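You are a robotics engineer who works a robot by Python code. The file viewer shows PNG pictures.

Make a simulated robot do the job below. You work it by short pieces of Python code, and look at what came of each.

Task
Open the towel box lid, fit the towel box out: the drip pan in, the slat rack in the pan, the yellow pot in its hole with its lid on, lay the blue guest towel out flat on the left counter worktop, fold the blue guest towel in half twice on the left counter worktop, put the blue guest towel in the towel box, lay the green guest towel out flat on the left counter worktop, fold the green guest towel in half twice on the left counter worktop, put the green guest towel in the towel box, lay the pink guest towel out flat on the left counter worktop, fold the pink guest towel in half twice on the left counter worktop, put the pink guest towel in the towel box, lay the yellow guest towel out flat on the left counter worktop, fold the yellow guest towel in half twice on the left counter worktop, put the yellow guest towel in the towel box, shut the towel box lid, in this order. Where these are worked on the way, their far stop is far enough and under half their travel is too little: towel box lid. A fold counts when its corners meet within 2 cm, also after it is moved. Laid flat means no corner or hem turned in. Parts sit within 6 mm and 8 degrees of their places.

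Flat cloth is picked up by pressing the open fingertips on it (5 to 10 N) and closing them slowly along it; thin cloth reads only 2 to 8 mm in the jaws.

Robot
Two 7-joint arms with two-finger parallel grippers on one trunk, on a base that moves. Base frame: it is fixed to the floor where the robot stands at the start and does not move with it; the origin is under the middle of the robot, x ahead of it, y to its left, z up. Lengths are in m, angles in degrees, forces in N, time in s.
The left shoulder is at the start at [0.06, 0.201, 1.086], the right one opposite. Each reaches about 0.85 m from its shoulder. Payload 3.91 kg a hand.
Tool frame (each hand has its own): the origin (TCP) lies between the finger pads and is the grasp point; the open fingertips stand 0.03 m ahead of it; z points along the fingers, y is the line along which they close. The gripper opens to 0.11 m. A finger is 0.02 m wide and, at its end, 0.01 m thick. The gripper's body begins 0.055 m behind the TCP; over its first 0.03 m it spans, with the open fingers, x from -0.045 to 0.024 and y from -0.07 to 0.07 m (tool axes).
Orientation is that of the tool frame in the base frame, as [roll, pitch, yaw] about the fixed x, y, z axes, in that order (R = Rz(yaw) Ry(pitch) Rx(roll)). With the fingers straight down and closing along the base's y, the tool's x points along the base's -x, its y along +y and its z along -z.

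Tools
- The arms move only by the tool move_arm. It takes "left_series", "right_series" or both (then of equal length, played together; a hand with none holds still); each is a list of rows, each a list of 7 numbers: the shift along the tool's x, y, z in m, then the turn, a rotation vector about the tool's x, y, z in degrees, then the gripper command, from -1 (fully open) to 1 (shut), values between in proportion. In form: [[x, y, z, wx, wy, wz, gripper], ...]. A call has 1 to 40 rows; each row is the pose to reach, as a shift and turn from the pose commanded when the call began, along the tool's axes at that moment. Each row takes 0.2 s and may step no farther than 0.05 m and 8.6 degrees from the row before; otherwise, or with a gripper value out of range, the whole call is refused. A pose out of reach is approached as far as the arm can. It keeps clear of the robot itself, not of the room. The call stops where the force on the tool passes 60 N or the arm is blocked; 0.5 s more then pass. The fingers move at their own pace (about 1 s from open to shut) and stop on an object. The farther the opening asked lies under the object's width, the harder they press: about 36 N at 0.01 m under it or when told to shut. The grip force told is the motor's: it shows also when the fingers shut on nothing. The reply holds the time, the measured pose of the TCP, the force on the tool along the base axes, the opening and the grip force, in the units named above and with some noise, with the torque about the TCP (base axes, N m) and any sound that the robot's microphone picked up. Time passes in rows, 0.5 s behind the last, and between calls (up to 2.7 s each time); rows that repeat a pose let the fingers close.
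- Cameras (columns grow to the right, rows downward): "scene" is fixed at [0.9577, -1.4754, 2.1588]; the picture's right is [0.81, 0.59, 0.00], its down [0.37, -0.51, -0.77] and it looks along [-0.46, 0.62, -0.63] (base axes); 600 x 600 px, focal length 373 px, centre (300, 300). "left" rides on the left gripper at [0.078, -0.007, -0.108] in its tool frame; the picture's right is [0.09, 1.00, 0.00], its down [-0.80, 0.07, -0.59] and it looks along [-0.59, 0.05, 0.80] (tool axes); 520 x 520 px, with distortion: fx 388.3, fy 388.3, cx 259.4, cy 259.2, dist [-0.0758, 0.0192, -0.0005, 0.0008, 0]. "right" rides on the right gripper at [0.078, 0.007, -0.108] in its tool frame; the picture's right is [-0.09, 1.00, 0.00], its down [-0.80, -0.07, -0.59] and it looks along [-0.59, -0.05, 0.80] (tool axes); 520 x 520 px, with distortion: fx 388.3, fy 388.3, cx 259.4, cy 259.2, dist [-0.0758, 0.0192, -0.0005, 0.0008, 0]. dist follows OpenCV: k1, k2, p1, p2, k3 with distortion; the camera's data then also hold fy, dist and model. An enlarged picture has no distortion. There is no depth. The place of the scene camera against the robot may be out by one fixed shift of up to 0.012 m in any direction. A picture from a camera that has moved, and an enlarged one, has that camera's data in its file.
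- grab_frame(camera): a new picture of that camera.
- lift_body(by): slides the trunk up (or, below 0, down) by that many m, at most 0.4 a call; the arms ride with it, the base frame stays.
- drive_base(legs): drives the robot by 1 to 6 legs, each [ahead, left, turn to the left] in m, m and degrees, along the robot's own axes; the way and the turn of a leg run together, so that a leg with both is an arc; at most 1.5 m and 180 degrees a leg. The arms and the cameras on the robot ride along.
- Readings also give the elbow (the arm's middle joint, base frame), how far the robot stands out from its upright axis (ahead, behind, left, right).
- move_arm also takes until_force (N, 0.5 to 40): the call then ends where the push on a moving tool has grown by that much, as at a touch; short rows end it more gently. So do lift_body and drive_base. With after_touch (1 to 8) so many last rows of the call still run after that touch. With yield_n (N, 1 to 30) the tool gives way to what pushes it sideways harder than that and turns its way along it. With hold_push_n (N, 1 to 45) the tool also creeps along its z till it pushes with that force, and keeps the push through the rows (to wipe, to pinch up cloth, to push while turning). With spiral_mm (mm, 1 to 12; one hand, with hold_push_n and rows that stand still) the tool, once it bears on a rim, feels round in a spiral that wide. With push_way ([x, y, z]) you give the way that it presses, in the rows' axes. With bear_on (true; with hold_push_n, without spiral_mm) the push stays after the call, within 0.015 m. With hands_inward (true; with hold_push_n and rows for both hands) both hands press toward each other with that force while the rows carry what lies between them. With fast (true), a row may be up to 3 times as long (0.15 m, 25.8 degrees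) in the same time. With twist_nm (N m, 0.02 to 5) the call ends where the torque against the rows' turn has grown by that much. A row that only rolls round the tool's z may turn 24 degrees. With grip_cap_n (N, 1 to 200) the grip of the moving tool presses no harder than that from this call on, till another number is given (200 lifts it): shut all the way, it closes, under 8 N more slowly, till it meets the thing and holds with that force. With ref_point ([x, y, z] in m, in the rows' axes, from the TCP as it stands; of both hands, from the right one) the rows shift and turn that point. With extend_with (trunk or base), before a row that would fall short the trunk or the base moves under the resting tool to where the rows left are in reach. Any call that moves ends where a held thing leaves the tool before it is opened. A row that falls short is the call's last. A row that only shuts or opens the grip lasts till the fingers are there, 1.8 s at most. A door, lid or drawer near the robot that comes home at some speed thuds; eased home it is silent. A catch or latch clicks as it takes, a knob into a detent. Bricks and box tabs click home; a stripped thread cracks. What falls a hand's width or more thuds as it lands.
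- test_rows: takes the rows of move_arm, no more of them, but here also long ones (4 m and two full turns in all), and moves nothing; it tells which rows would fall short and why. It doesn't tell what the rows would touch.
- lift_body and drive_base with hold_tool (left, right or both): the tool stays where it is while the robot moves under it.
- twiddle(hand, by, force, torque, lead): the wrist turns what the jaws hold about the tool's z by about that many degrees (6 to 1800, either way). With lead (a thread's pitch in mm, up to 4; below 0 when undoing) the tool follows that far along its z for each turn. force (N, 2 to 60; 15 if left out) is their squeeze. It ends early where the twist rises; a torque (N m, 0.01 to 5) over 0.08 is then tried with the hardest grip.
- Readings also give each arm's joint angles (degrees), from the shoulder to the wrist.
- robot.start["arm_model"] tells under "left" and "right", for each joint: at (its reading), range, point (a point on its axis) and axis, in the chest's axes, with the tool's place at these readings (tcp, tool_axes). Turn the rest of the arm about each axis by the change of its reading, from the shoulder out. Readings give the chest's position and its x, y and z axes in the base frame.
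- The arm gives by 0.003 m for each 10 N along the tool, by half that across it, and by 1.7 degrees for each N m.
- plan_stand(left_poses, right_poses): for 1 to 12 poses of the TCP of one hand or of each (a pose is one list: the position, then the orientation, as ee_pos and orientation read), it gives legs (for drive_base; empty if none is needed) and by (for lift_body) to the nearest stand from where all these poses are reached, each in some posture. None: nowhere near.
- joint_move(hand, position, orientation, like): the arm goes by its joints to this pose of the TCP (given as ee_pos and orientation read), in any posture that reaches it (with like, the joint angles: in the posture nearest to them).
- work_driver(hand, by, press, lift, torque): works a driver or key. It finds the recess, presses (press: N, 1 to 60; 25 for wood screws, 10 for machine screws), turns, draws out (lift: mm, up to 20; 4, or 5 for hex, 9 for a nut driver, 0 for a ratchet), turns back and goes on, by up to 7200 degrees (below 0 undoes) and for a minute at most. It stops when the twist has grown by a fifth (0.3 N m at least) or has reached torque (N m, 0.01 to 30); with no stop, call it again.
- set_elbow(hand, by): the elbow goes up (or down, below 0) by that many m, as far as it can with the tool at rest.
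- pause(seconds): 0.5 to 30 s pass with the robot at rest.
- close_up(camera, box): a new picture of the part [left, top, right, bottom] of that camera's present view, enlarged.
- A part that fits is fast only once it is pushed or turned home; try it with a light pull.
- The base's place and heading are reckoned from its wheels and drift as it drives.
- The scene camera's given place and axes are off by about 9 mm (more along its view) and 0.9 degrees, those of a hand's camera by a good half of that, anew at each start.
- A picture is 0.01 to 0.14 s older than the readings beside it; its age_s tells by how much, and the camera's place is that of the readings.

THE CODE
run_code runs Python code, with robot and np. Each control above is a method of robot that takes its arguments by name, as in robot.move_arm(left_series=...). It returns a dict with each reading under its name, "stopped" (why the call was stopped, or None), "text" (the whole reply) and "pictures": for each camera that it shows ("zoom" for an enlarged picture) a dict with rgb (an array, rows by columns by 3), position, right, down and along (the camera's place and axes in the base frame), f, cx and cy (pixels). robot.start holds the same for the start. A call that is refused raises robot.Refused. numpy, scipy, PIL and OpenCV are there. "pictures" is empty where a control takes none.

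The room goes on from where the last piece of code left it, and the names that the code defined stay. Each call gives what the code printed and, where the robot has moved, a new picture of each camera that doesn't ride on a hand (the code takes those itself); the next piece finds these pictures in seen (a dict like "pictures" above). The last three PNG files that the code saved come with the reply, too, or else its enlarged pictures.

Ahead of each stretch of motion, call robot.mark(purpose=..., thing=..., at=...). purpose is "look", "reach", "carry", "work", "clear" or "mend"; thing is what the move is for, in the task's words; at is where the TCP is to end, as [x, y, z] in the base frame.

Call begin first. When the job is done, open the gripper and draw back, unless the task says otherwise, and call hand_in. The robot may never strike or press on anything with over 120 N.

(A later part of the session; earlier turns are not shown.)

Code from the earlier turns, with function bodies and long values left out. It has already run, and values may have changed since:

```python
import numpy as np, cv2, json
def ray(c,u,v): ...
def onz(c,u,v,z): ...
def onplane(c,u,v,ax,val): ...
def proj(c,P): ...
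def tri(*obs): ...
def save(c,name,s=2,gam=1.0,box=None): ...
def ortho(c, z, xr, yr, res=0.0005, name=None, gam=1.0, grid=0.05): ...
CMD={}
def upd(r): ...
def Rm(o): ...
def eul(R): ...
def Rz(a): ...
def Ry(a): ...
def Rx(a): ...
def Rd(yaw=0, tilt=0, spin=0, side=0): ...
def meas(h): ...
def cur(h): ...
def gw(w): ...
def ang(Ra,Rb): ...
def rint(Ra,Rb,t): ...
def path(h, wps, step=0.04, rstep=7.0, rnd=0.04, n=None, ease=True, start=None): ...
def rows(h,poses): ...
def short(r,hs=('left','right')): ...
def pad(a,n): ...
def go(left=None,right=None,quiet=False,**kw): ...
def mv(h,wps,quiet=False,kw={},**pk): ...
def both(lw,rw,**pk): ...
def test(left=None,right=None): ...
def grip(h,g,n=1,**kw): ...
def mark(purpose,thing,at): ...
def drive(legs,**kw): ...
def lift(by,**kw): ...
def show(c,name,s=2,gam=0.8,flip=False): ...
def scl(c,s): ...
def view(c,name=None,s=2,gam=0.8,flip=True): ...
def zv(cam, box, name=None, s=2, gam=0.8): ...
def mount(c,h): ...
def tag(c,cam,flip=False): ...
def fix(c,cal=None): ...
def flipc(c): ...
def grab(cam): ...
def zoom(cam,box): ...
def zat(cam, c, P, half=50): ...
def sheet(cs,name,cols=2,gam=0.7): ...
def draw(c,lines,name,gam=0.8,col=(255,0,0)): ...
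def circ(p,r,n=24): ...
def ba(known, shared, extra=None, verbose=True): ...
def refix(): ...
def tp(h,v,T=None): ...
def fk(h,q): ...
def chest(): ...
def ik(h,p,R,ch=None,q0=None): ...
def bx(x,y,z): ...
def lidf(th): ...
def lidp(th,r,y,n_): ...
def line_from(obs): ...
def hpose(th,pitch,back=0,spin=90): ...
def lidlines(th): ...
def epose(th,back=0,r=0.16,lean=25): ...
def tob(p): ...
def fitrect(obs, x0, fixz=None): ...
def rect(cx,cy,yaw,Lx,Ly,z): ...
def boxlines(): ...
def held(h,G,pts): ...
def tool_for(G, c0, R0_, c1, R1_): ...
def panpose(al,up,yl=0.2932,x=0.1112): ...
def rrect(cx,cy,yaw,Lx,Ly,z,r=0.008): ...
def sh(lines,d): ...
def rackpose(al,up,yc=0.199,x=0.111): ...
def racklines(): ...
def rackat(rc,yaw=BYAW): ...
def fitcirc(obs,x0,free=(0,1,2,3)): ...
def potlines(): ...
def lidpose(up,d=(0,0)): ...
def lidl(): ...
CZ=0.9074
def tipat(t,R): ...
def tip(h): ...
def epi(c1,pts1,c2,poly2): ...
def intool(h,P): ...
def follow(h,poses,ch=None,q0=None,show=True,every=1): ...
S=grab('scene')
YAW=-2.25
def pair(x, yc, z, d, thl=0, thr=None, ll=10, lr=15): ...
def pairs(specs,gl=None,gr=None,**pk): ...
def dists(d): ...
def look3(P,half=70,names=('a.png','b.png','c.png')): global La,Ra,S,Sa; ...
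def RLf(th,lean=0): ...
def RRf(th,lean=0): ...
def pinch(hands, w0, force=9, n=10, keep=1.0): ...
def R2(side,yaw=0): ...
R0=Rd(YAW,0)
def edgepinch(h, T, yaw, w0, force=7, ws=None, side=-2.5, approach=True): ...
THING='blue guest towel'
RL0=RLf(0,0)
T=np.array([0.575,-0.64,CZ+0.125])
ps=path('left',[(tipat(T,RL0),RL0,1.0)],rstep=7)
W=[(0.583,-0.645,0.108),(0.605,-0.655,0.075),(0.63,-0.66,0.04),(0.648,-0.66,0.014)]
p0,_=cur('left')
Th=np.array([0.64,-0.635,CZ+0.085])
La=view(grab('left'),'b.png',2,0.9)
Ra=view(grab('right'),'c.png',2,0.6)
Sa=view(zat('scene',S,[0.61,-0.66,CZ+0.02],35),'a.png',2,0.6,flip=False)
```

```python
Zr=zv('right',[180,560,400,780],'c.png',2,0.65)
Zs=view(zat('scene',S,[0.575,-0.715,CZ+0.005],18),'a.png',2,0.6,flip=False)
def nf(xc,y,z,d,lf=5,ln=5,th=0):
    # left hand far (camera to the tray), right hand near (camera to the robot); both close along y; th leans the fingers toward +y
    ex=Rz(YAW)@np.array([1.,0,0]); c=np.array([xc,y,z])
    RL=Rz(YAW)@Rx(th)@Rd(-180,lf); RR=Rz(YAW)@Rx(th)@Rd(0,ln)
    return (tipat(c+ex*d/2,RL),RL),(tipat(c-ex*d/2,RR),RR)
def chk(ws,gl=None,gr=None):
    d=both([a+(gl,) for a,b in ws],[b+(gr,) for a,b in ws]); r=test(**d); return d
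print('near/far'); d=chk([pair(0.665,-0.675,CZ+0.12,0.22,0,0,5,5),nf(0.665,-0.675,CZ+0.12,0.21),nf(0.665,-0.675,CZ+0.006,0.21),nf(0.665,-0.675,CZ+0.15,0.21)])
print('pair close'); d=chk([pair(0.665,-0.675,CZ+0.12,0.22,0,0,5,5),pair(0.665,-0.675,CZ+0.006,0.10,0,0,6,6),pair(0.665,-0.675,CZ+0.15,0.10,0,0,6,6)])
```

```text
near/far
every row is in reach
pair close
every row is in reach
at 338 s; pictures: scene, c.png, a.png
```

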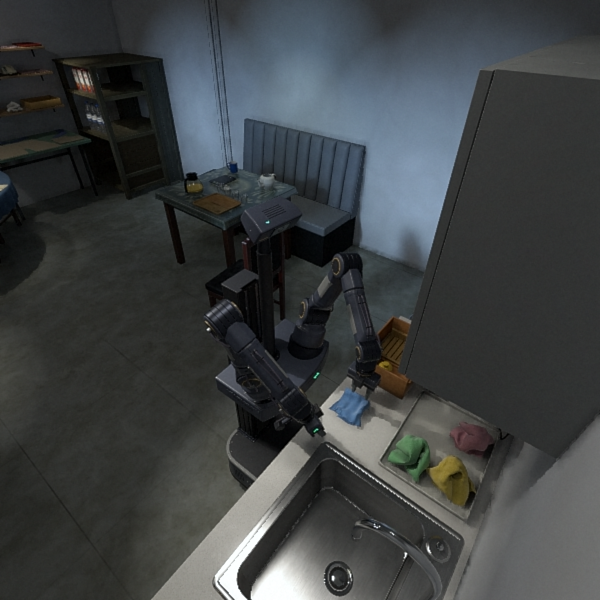

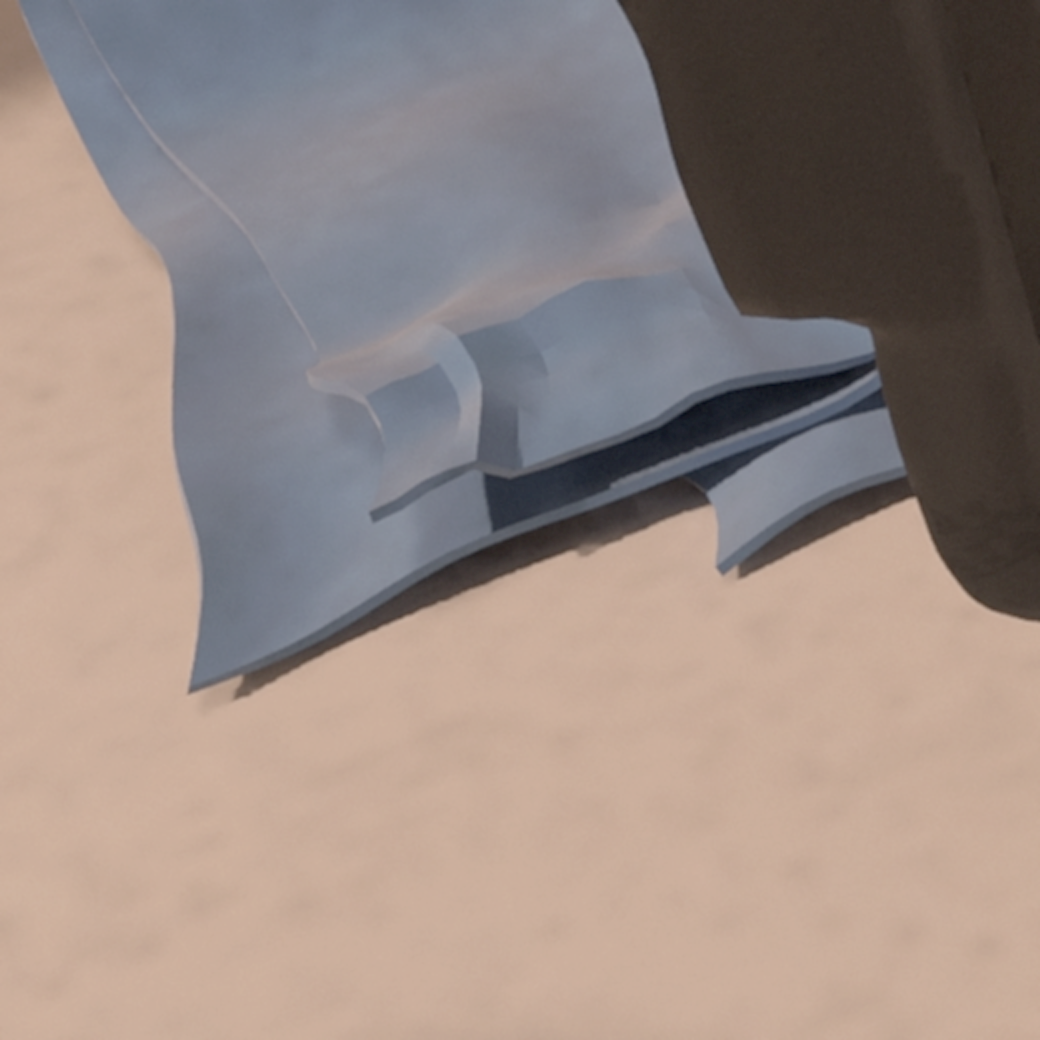

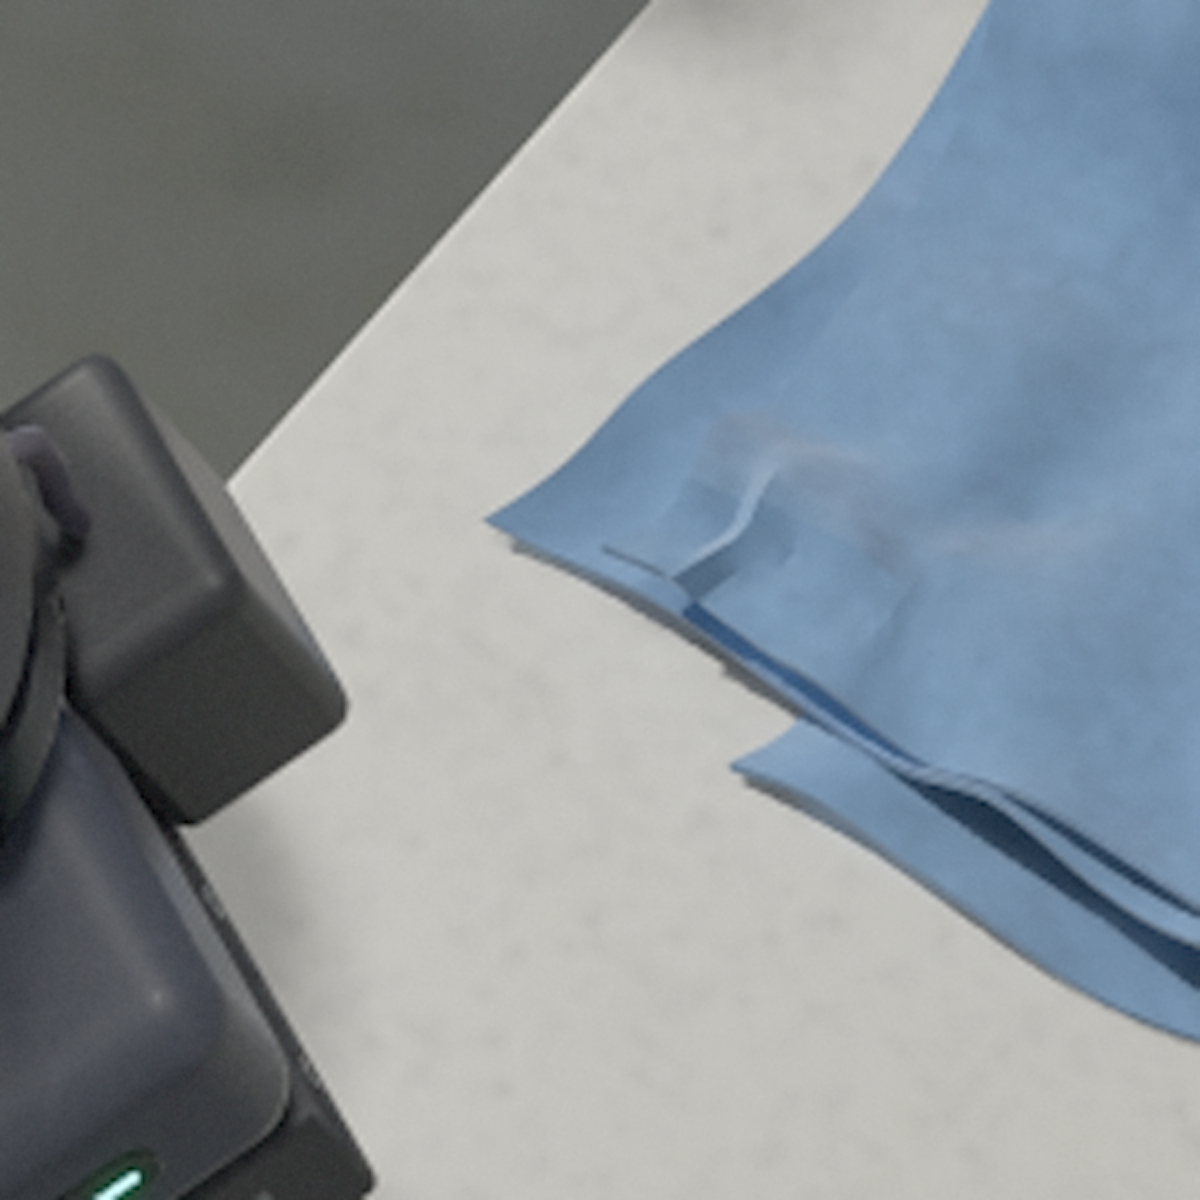

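```python
print(tri((La,833,873),(Sa,575,318),(Ra,177,533)))
print(onz(La,778,890,CZ+0.003),onz(La,795,792,CZ+0.012),onz(La,795,792,CZ+0.02))
Zl=zv('left',[640,720,880,960],'b.png',2,0.9)
Zr=zv('right',[130,470,310,650],'c.png',2,0.65)
```

```text
(array([ 0.5674, -0.6009,  0.9336]), [0.0022, 0.0016, 0.0009])
[ 0.5719 -0.6007  0.9104] [ 0.5665 -0.6242  0.9194] [ 0.5693 -0.6217  0.9274]
at 338 s; pictures: b.png, c.png
```

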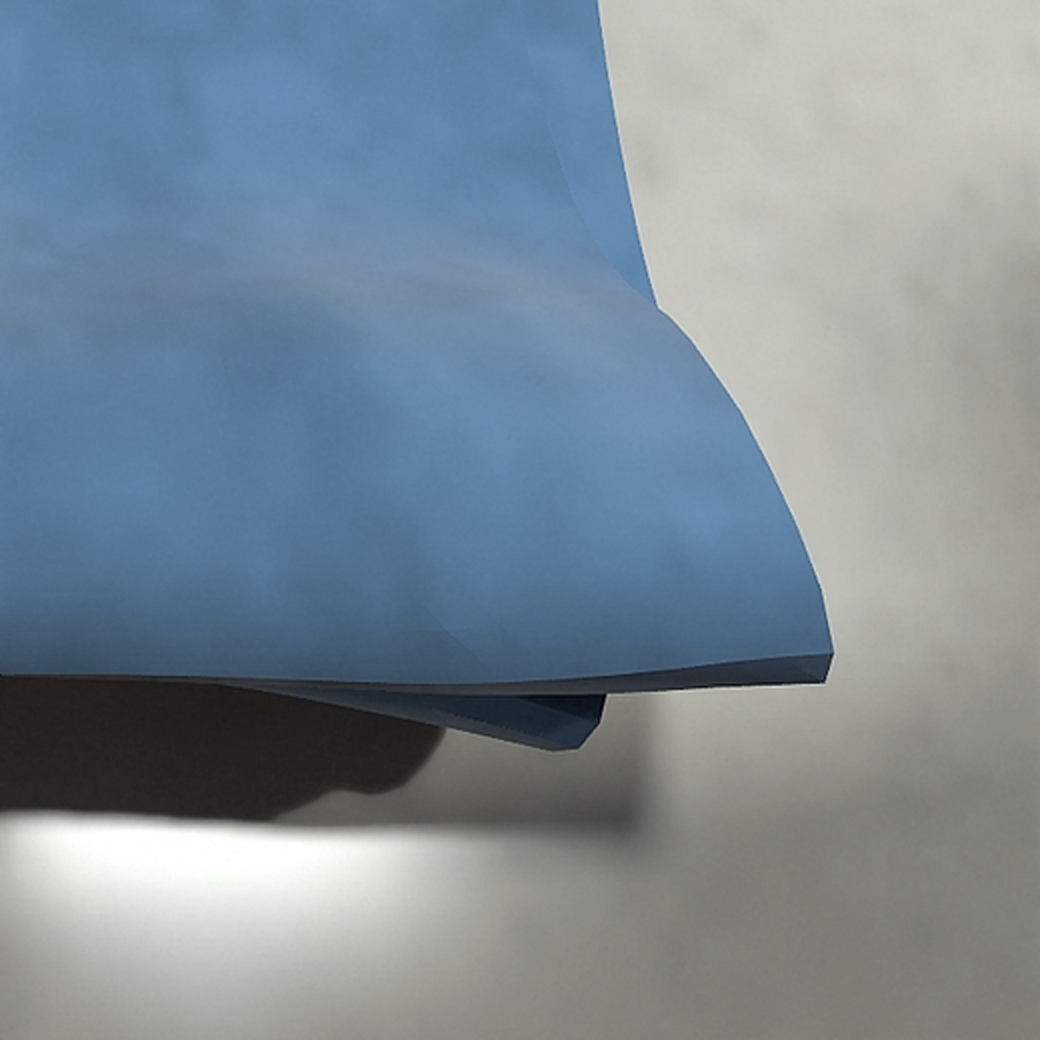

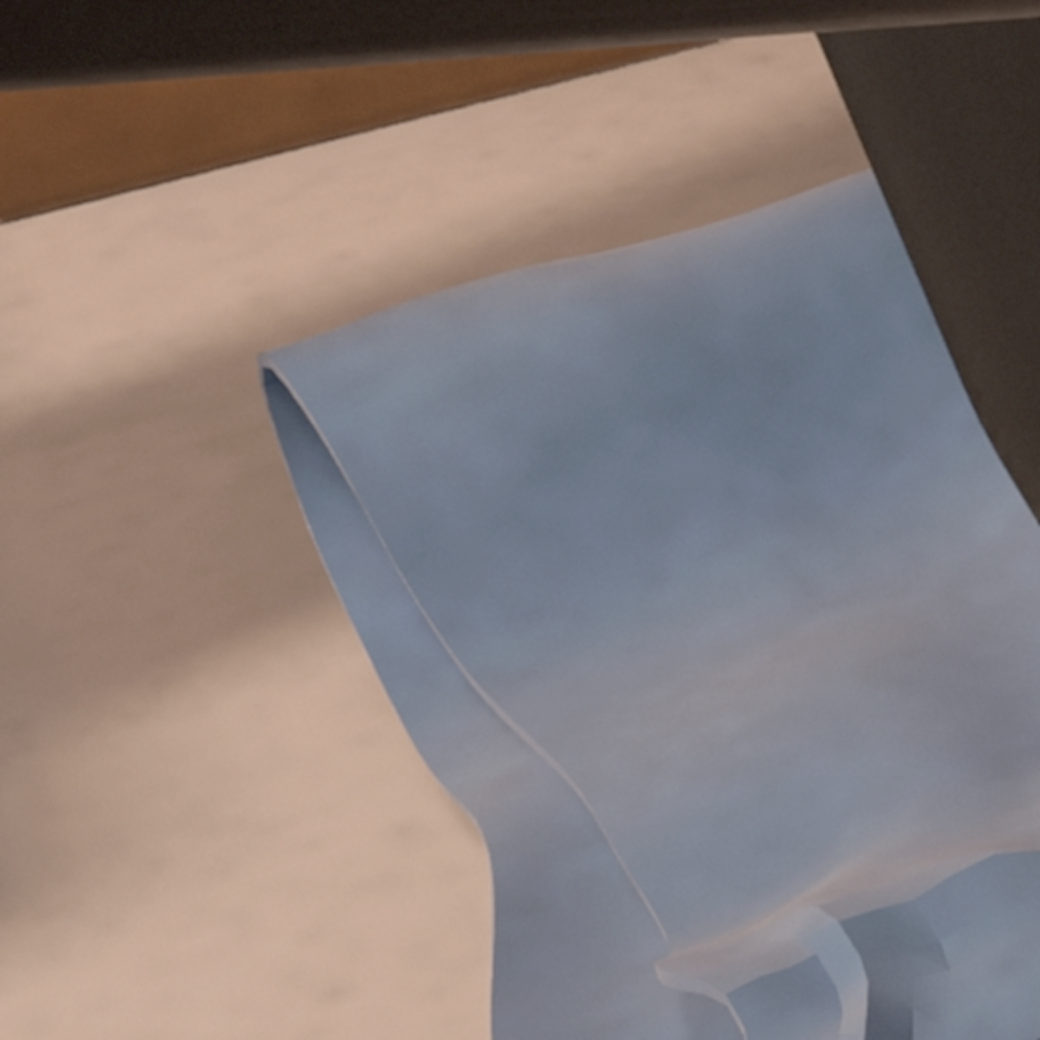

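```python
RLw=Rd(-40,0)
TL=np.array([0.59,-0.43,CZ+0.17]); TR=np.array([0.581,-0.613,CZ+0.045])
d=both([(tipat([0.62,-0.52,CZ+0.16],Rd(-70,0)),Rd(-70,0)),(tipat(TL,RLw),RLw,gw(0.036))],[(tipat([0.59,-0.76,CZ+0.10],Rd(35,12)),Rd(35,12)),(tipat(TR,R0),R0,gw(0.036))])
test(**d)
mark('mend',THING,tipat(TR,R0))
r=go(**d)
Ra=view(grab('right'),None,2,0.6)
Zr=zv('right',[330,540,730,940],'c.png',2,0.6)
La=view(grab('left'),'b.png',2,0.9)
```

```text
every row is in reach
t=341.1 stop=None
 l p=[0.59, -0.4306, 1.1045] o=[-179.9, 0.0, 139.7] F=[-0.5, 0.0, -0.3] M=[0.0, -0.06, 0.01] w=0.0374 gf=0.0 q=[-36.9, 2.0, -24.8, 111.5, -19.7, 72.0, -19.3]
 r p=[0.5817, -0.6129, 0.9813] o=[-179.9, -0.2, 177.7] F=[0.5, -0.1, -0.1] M=[0.01, 0.09, 0.01] w=0.0371 gf=0.0 q=[-74.6, 46.6, -45.1, 107.7, 19.6, 50.5, 22.3]
  >> left joints allow a turn about the tool's z of: [150.0, -190.0] | right joints allow a turn about the tool's z of: [180.0, -260.0]
at 341 s; pictures: scene, c.png, b.png
```

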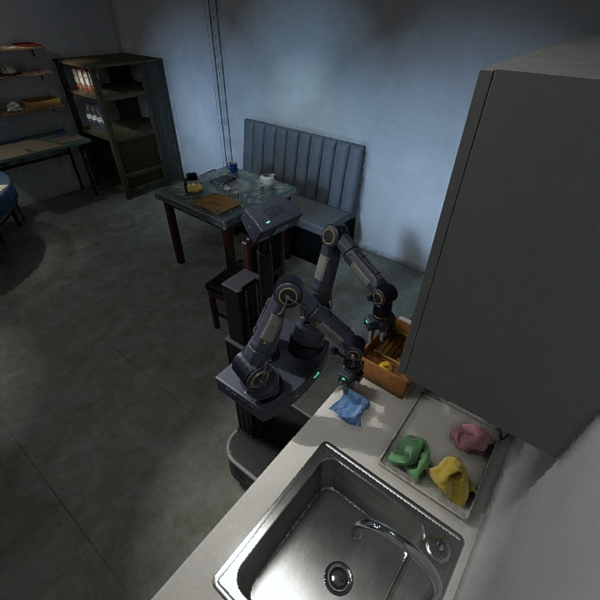

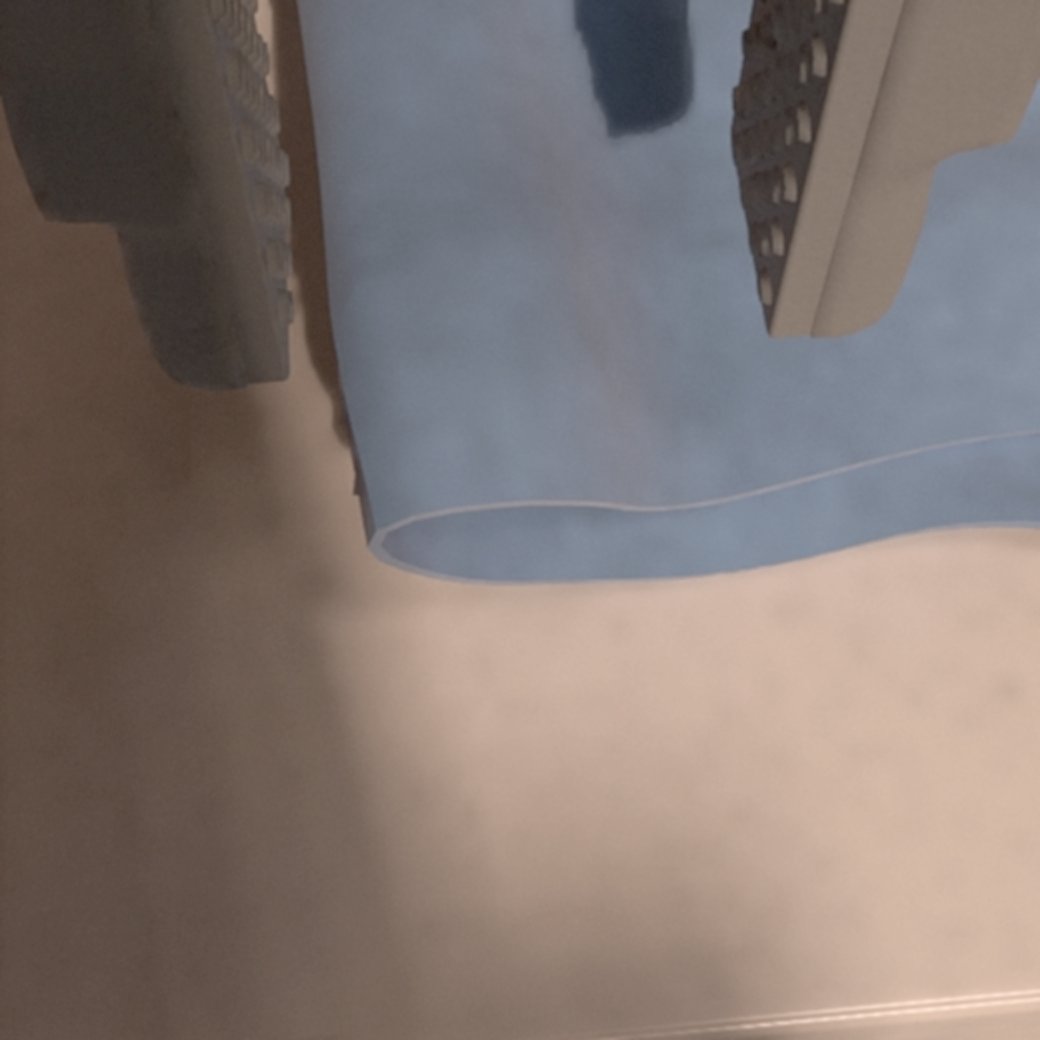

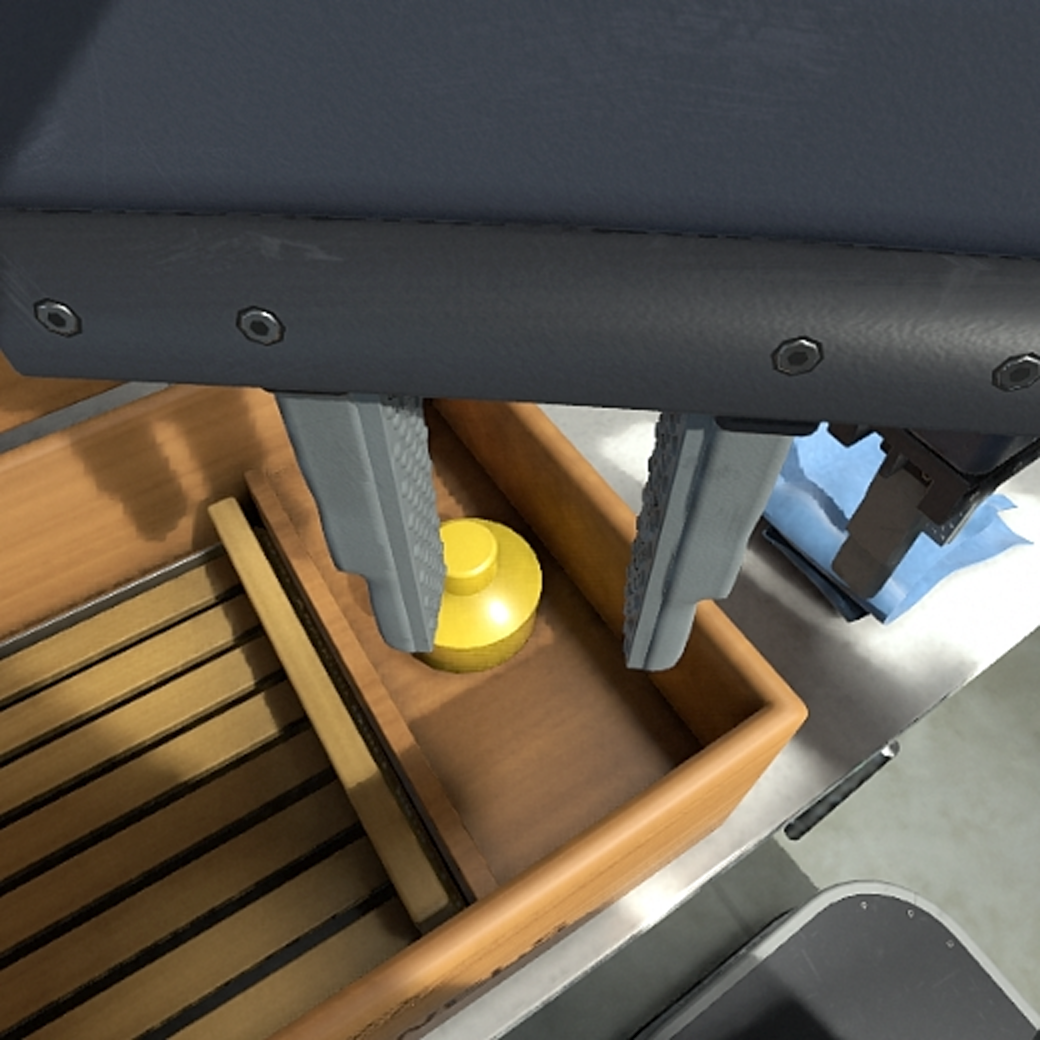

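```python
Zl=zv('left',[760,500,940,680],'b.png',2,0.7)
print(tri((Zr,371,544),(La,885,623)),tri((Zr,356,492),(La,848,621)))
```

```text
(array([ 0.565 , -0.5982,  0.9324]), [0.0007, 0.0007]) (array([ 0.5768, -0.5972,  0.9162]), [0.0001, 0.0001])
at 341 s; pictures: b.png
```

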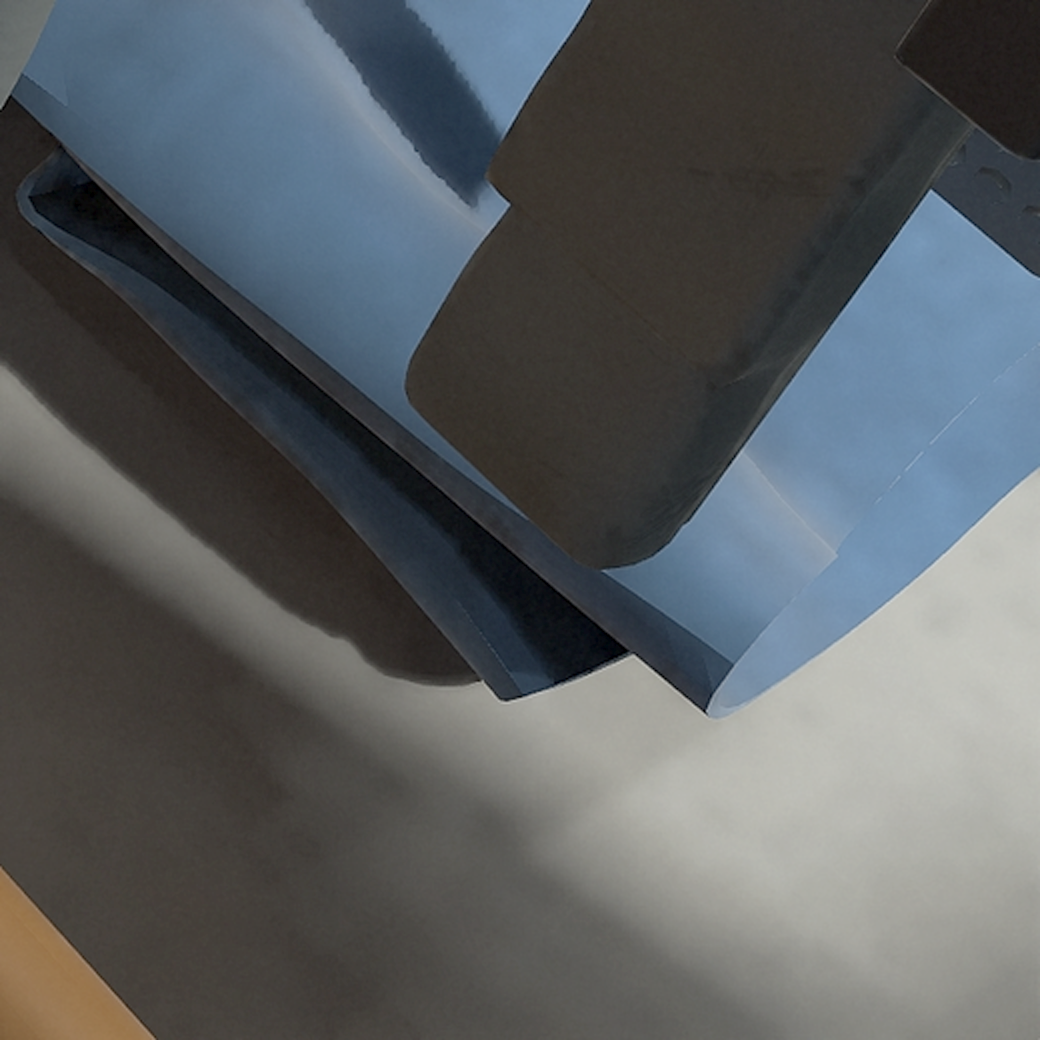

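```python
Rp=Rd(YAW,0,0,-12); u=Rp[:,1]*np.sign(-Rp[1,1])
T=np.array([0.571,-0.606,CZ+0.0145])
mark('mend',THING,tipat(T,Rp))
p0=tipat(T,Rp)
ps=path('right',[(p0,Rp,gw(0.032))],step=0.015)+[(p0+u*(0.032-w)/2,Rp,gw(w)) for w in (0.025,0.018,0.011)]+[(p0+u*0.0135,Rp,1.0)]*3
r=go(right=ps)
Zr=zv('right',[330,500,730,900],'c.png',2,0.6)
Zl=zv('left',[720,480,940,700],'b.png',2,0.7)
```

```text
t=343.3 stop=None
 r p=[0.571, -0.6129, 0.9535] o=[-167.8, -0.2, 177.6] F=[0.2, 0.4, 0.0] M=[-0.04, 0.04, 0.0] w=0.0036 gf=8.2 q=[-78.4, 56.1, -45.8, 104.8, 15.9, 54.6, 29.2]
  >> right joints allow a turn about the tool's z of: [160.0, -260.0]
at 343 s; pictures: scene, c.png, b.png
```

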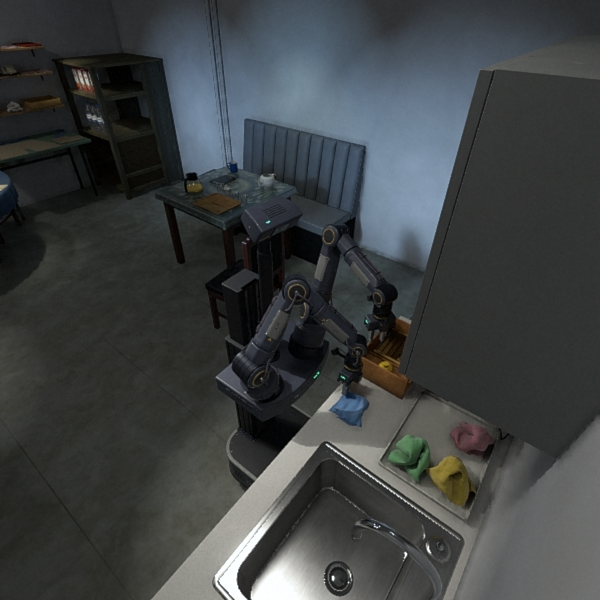

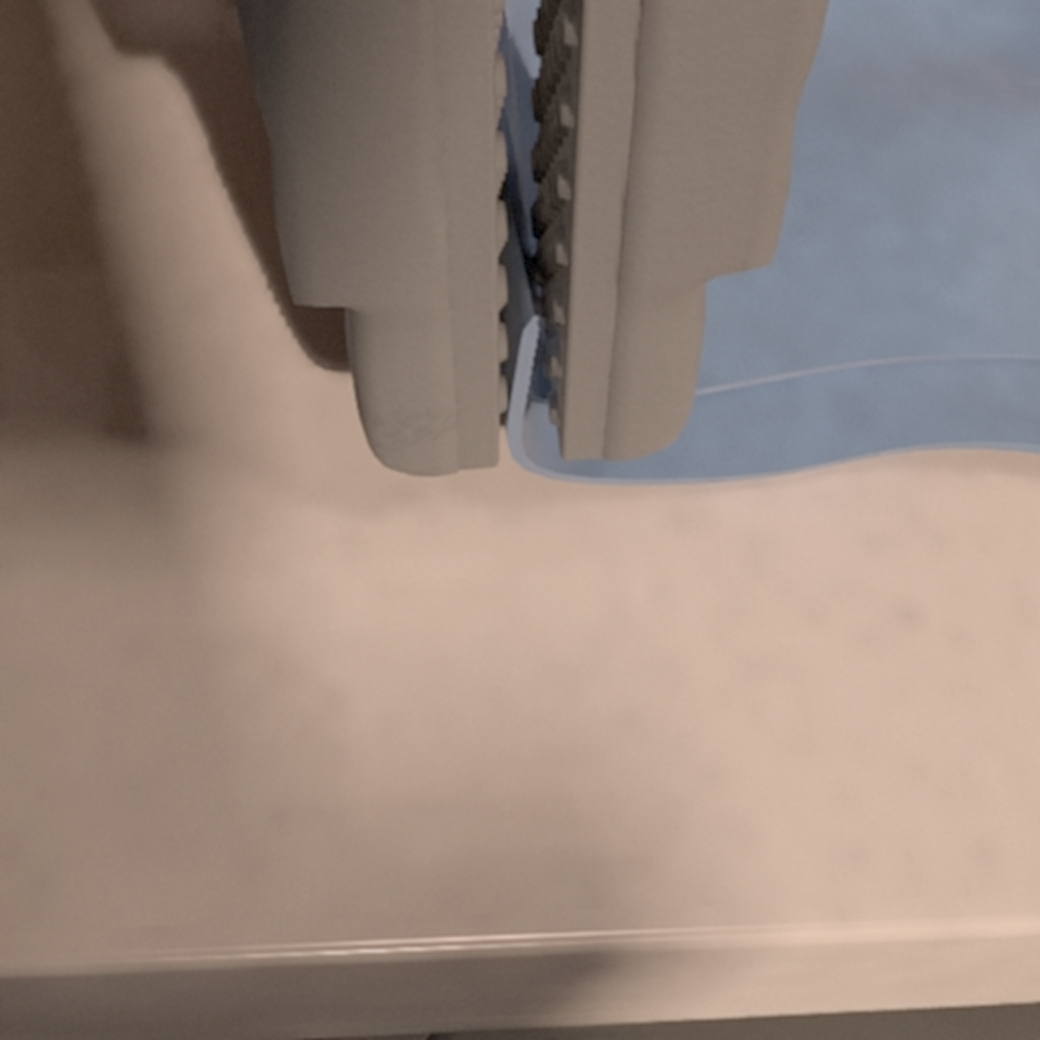

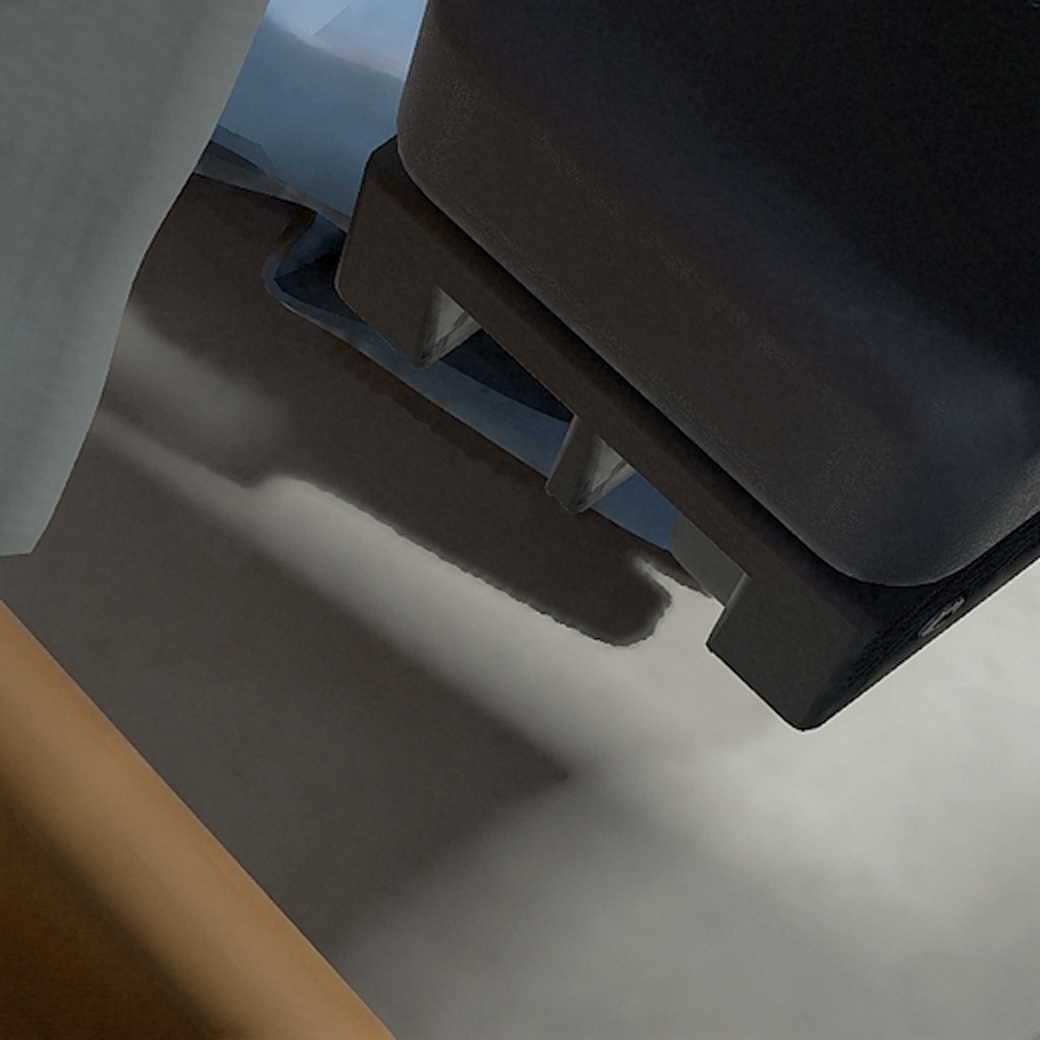

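```python
W=[(0.582,-0.635,0.04,20,-8),(0.62,-0.672,0.078,55,-3),(0.675,-0.678,0.098,95,0),(0.73,-0.66,0.105,135,0),(0.768,-0.635,0.10,180+YAW,0)]
ws=[(tipat([x,y,CZ+z],Rd(a,0,0,s)),Rd(a,0,0,s),1.0) for x,y,z,a,s in W]
ps=path('right',ws,rstep=8.2,rnd=0.02)
RLw=Rd(YAW,0); pl=path('left',[(tipat([0.565,-0.46,CZ+0.15],RLw),RLw)],n=len(ps))
test(left=pl,right=ps)
mark('mend',THING,ws[-1][0])
r=go(left=pl,right=ps)
look3([0.665,-0.66,CZ+0.03],50)
```

```text
every row is in reach
t=348.4 stop=None
 l p=[0.5646, -0.4614, 1.0849] o=[-179.8, -0.2, 177.7] F=[-0.2, -0.1, -0.1] M=[0.02, -0.02, 0.02] w=0.0374 gf=0.1 q=[-39.8, 1.3, -21.8, 117.9, -19.8, 68.6, 26.2]
 r p=[0.7681, -0.6361, 1.0362] o=[-179.9, 0.0, -2.4] F=[0.3, 0.2, -0.1] M=[-0.04, 0.06, -0.02] w=0.0032 gf=8.4 q=[-29.5, 50.5, -2.1, 66.5, -16.7, 73.3, -145.2]
  >> left joints allow a turn about the tool's z of: [190.0, -140.0] | right joints allow a turn about the tool's z of: [360.0, -30.0]
at 349 s; pictures: scene, a.png, b.png, c.png
```

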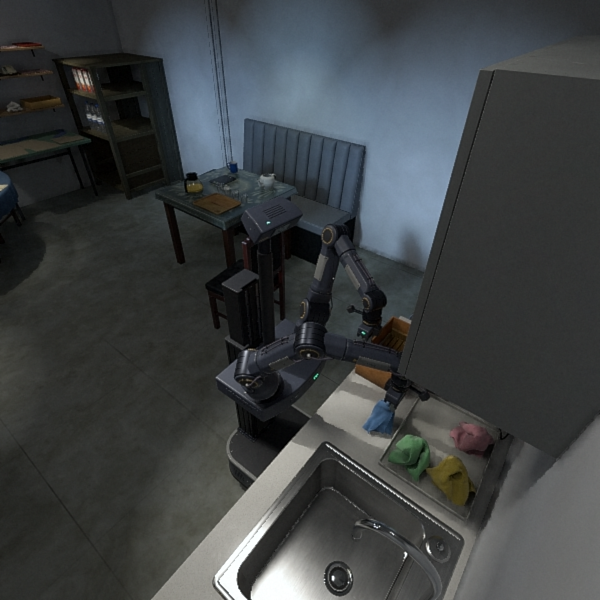

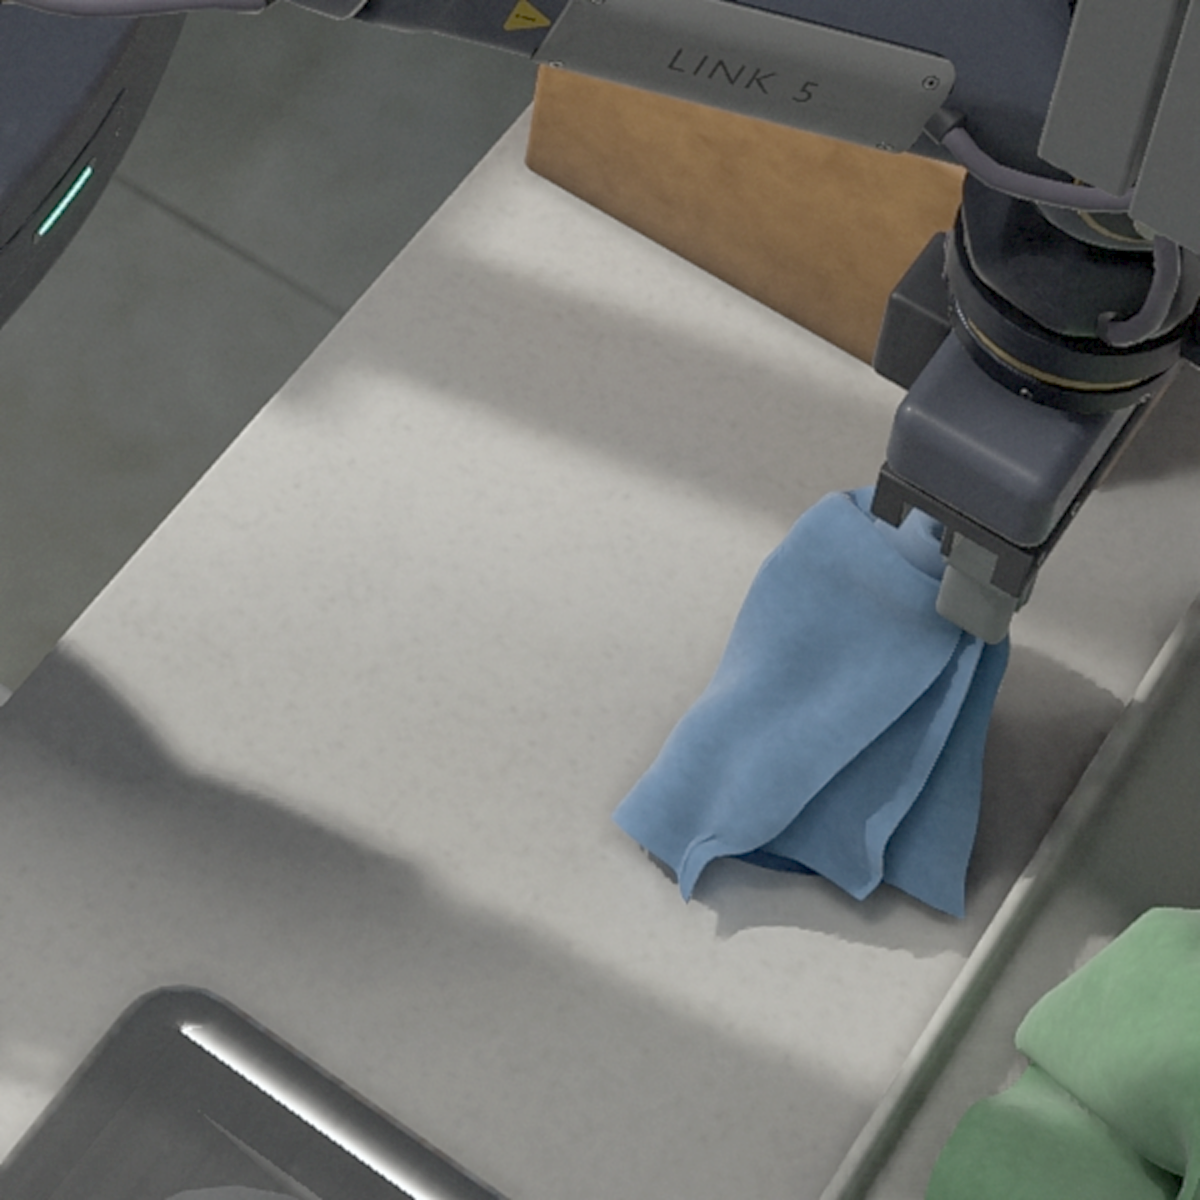

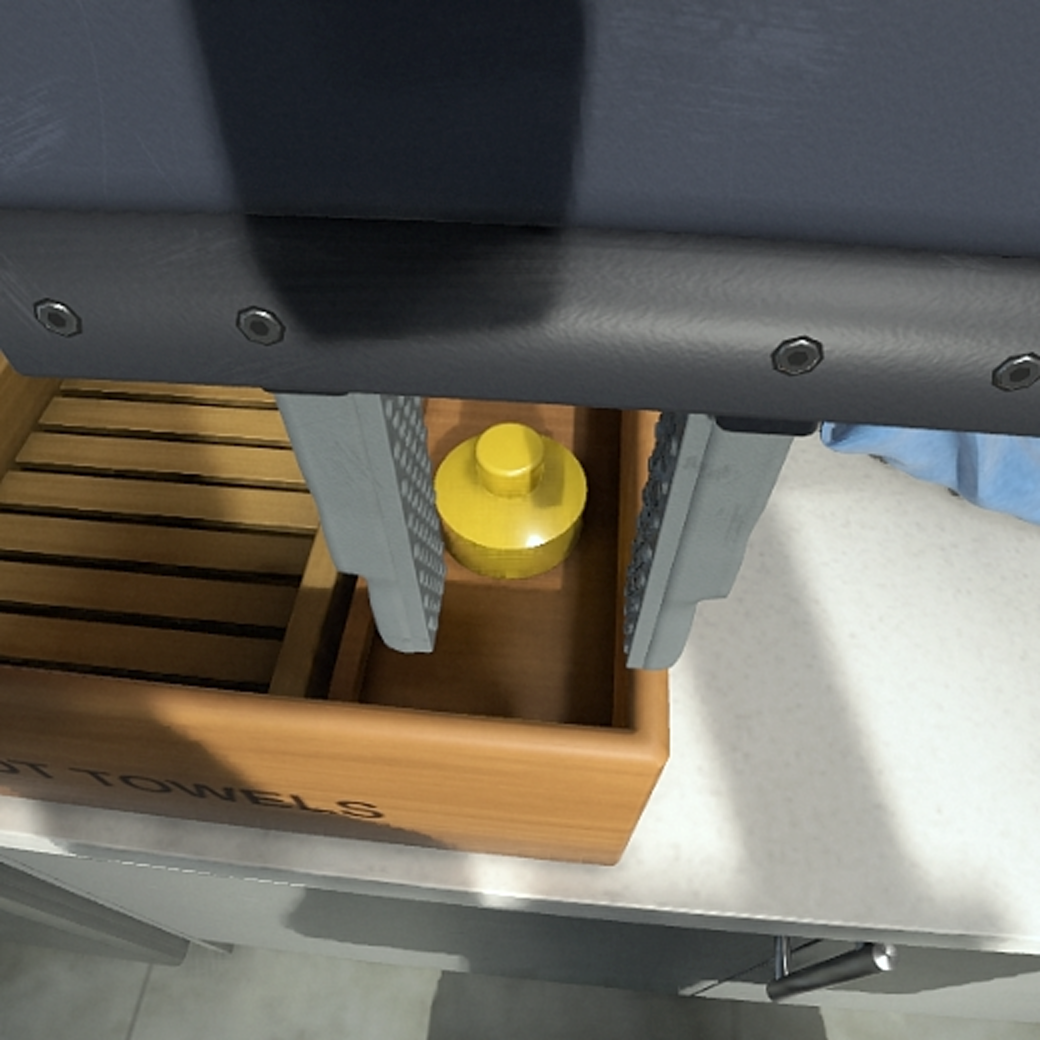

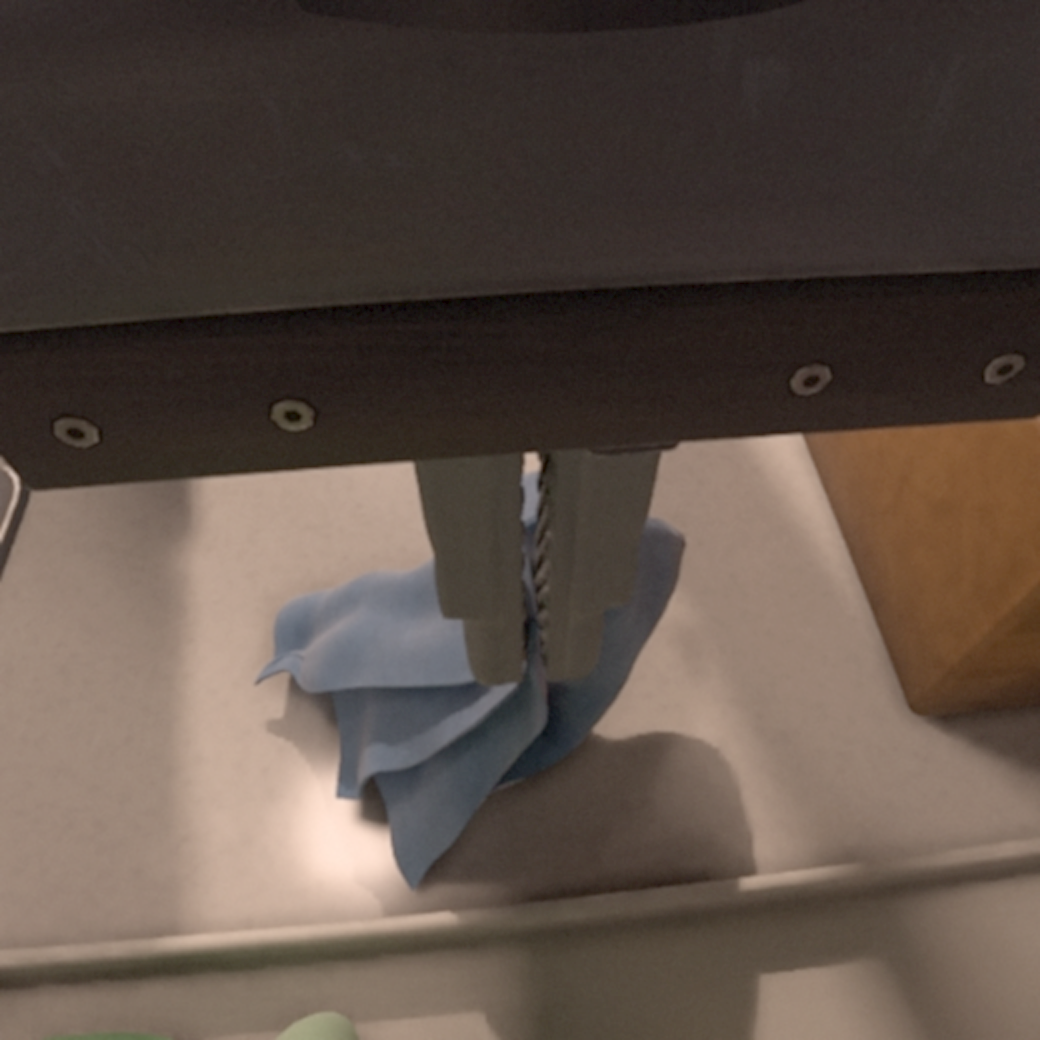

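```python
RRn=Rd(180+YAW,0)
T=np.array([0.715,-0.645,CZ+0.30])
ps=path('right',[(tipat([0.75,-0.64,CZ+0.20],RRn),RRn,1.0),(tipat(T,RRn),RRn,1.0)],step=0.03)
RLg=Rd(-15,25); pl=path('left',[(tipat([0.565,-0.54,CZ+0.17],RLg),RLg)],n=len(ps))
test(left=pl,right=ps)
mark('mend',THING,tipat(T,RRn))
r=go(left=pl,right=ps)
look3([0.70,-0.645,CZ+0.16],55)
```

```text
every row is in reach
t=351.4 stop=None
 l p=[0.5531, -0.5369, 1.1016] o=[-179.9, 24.9, 165.1] F=[0.1, 0.0, -0.4] M=[0.0, 0.0, 0.01] w=0.0374 gf=0.1 q=[-48.7, -6.6, -8.8, 129.8, -35.1, 51.2, 43.7]
 r p=[0.7159, -0.645, 1.2365] o=[-179.9, 0.0, -2.6] F=[0.3, 0.2, -0.3] M=[-0.02, 0.05, -0.02] w=0.0032 gf=8.3 q=[-37.1, 39.5, -1.0, 49.8, -15.7, 102.3, -144.8]
  >> left joints allow a turn about the tool's z of: [220.0, -130.0] | right joints allow a turn about the tool's z of: [350.0, -30.0]
at 353 s; pictures: scene, a.png, b.png, c.png
```

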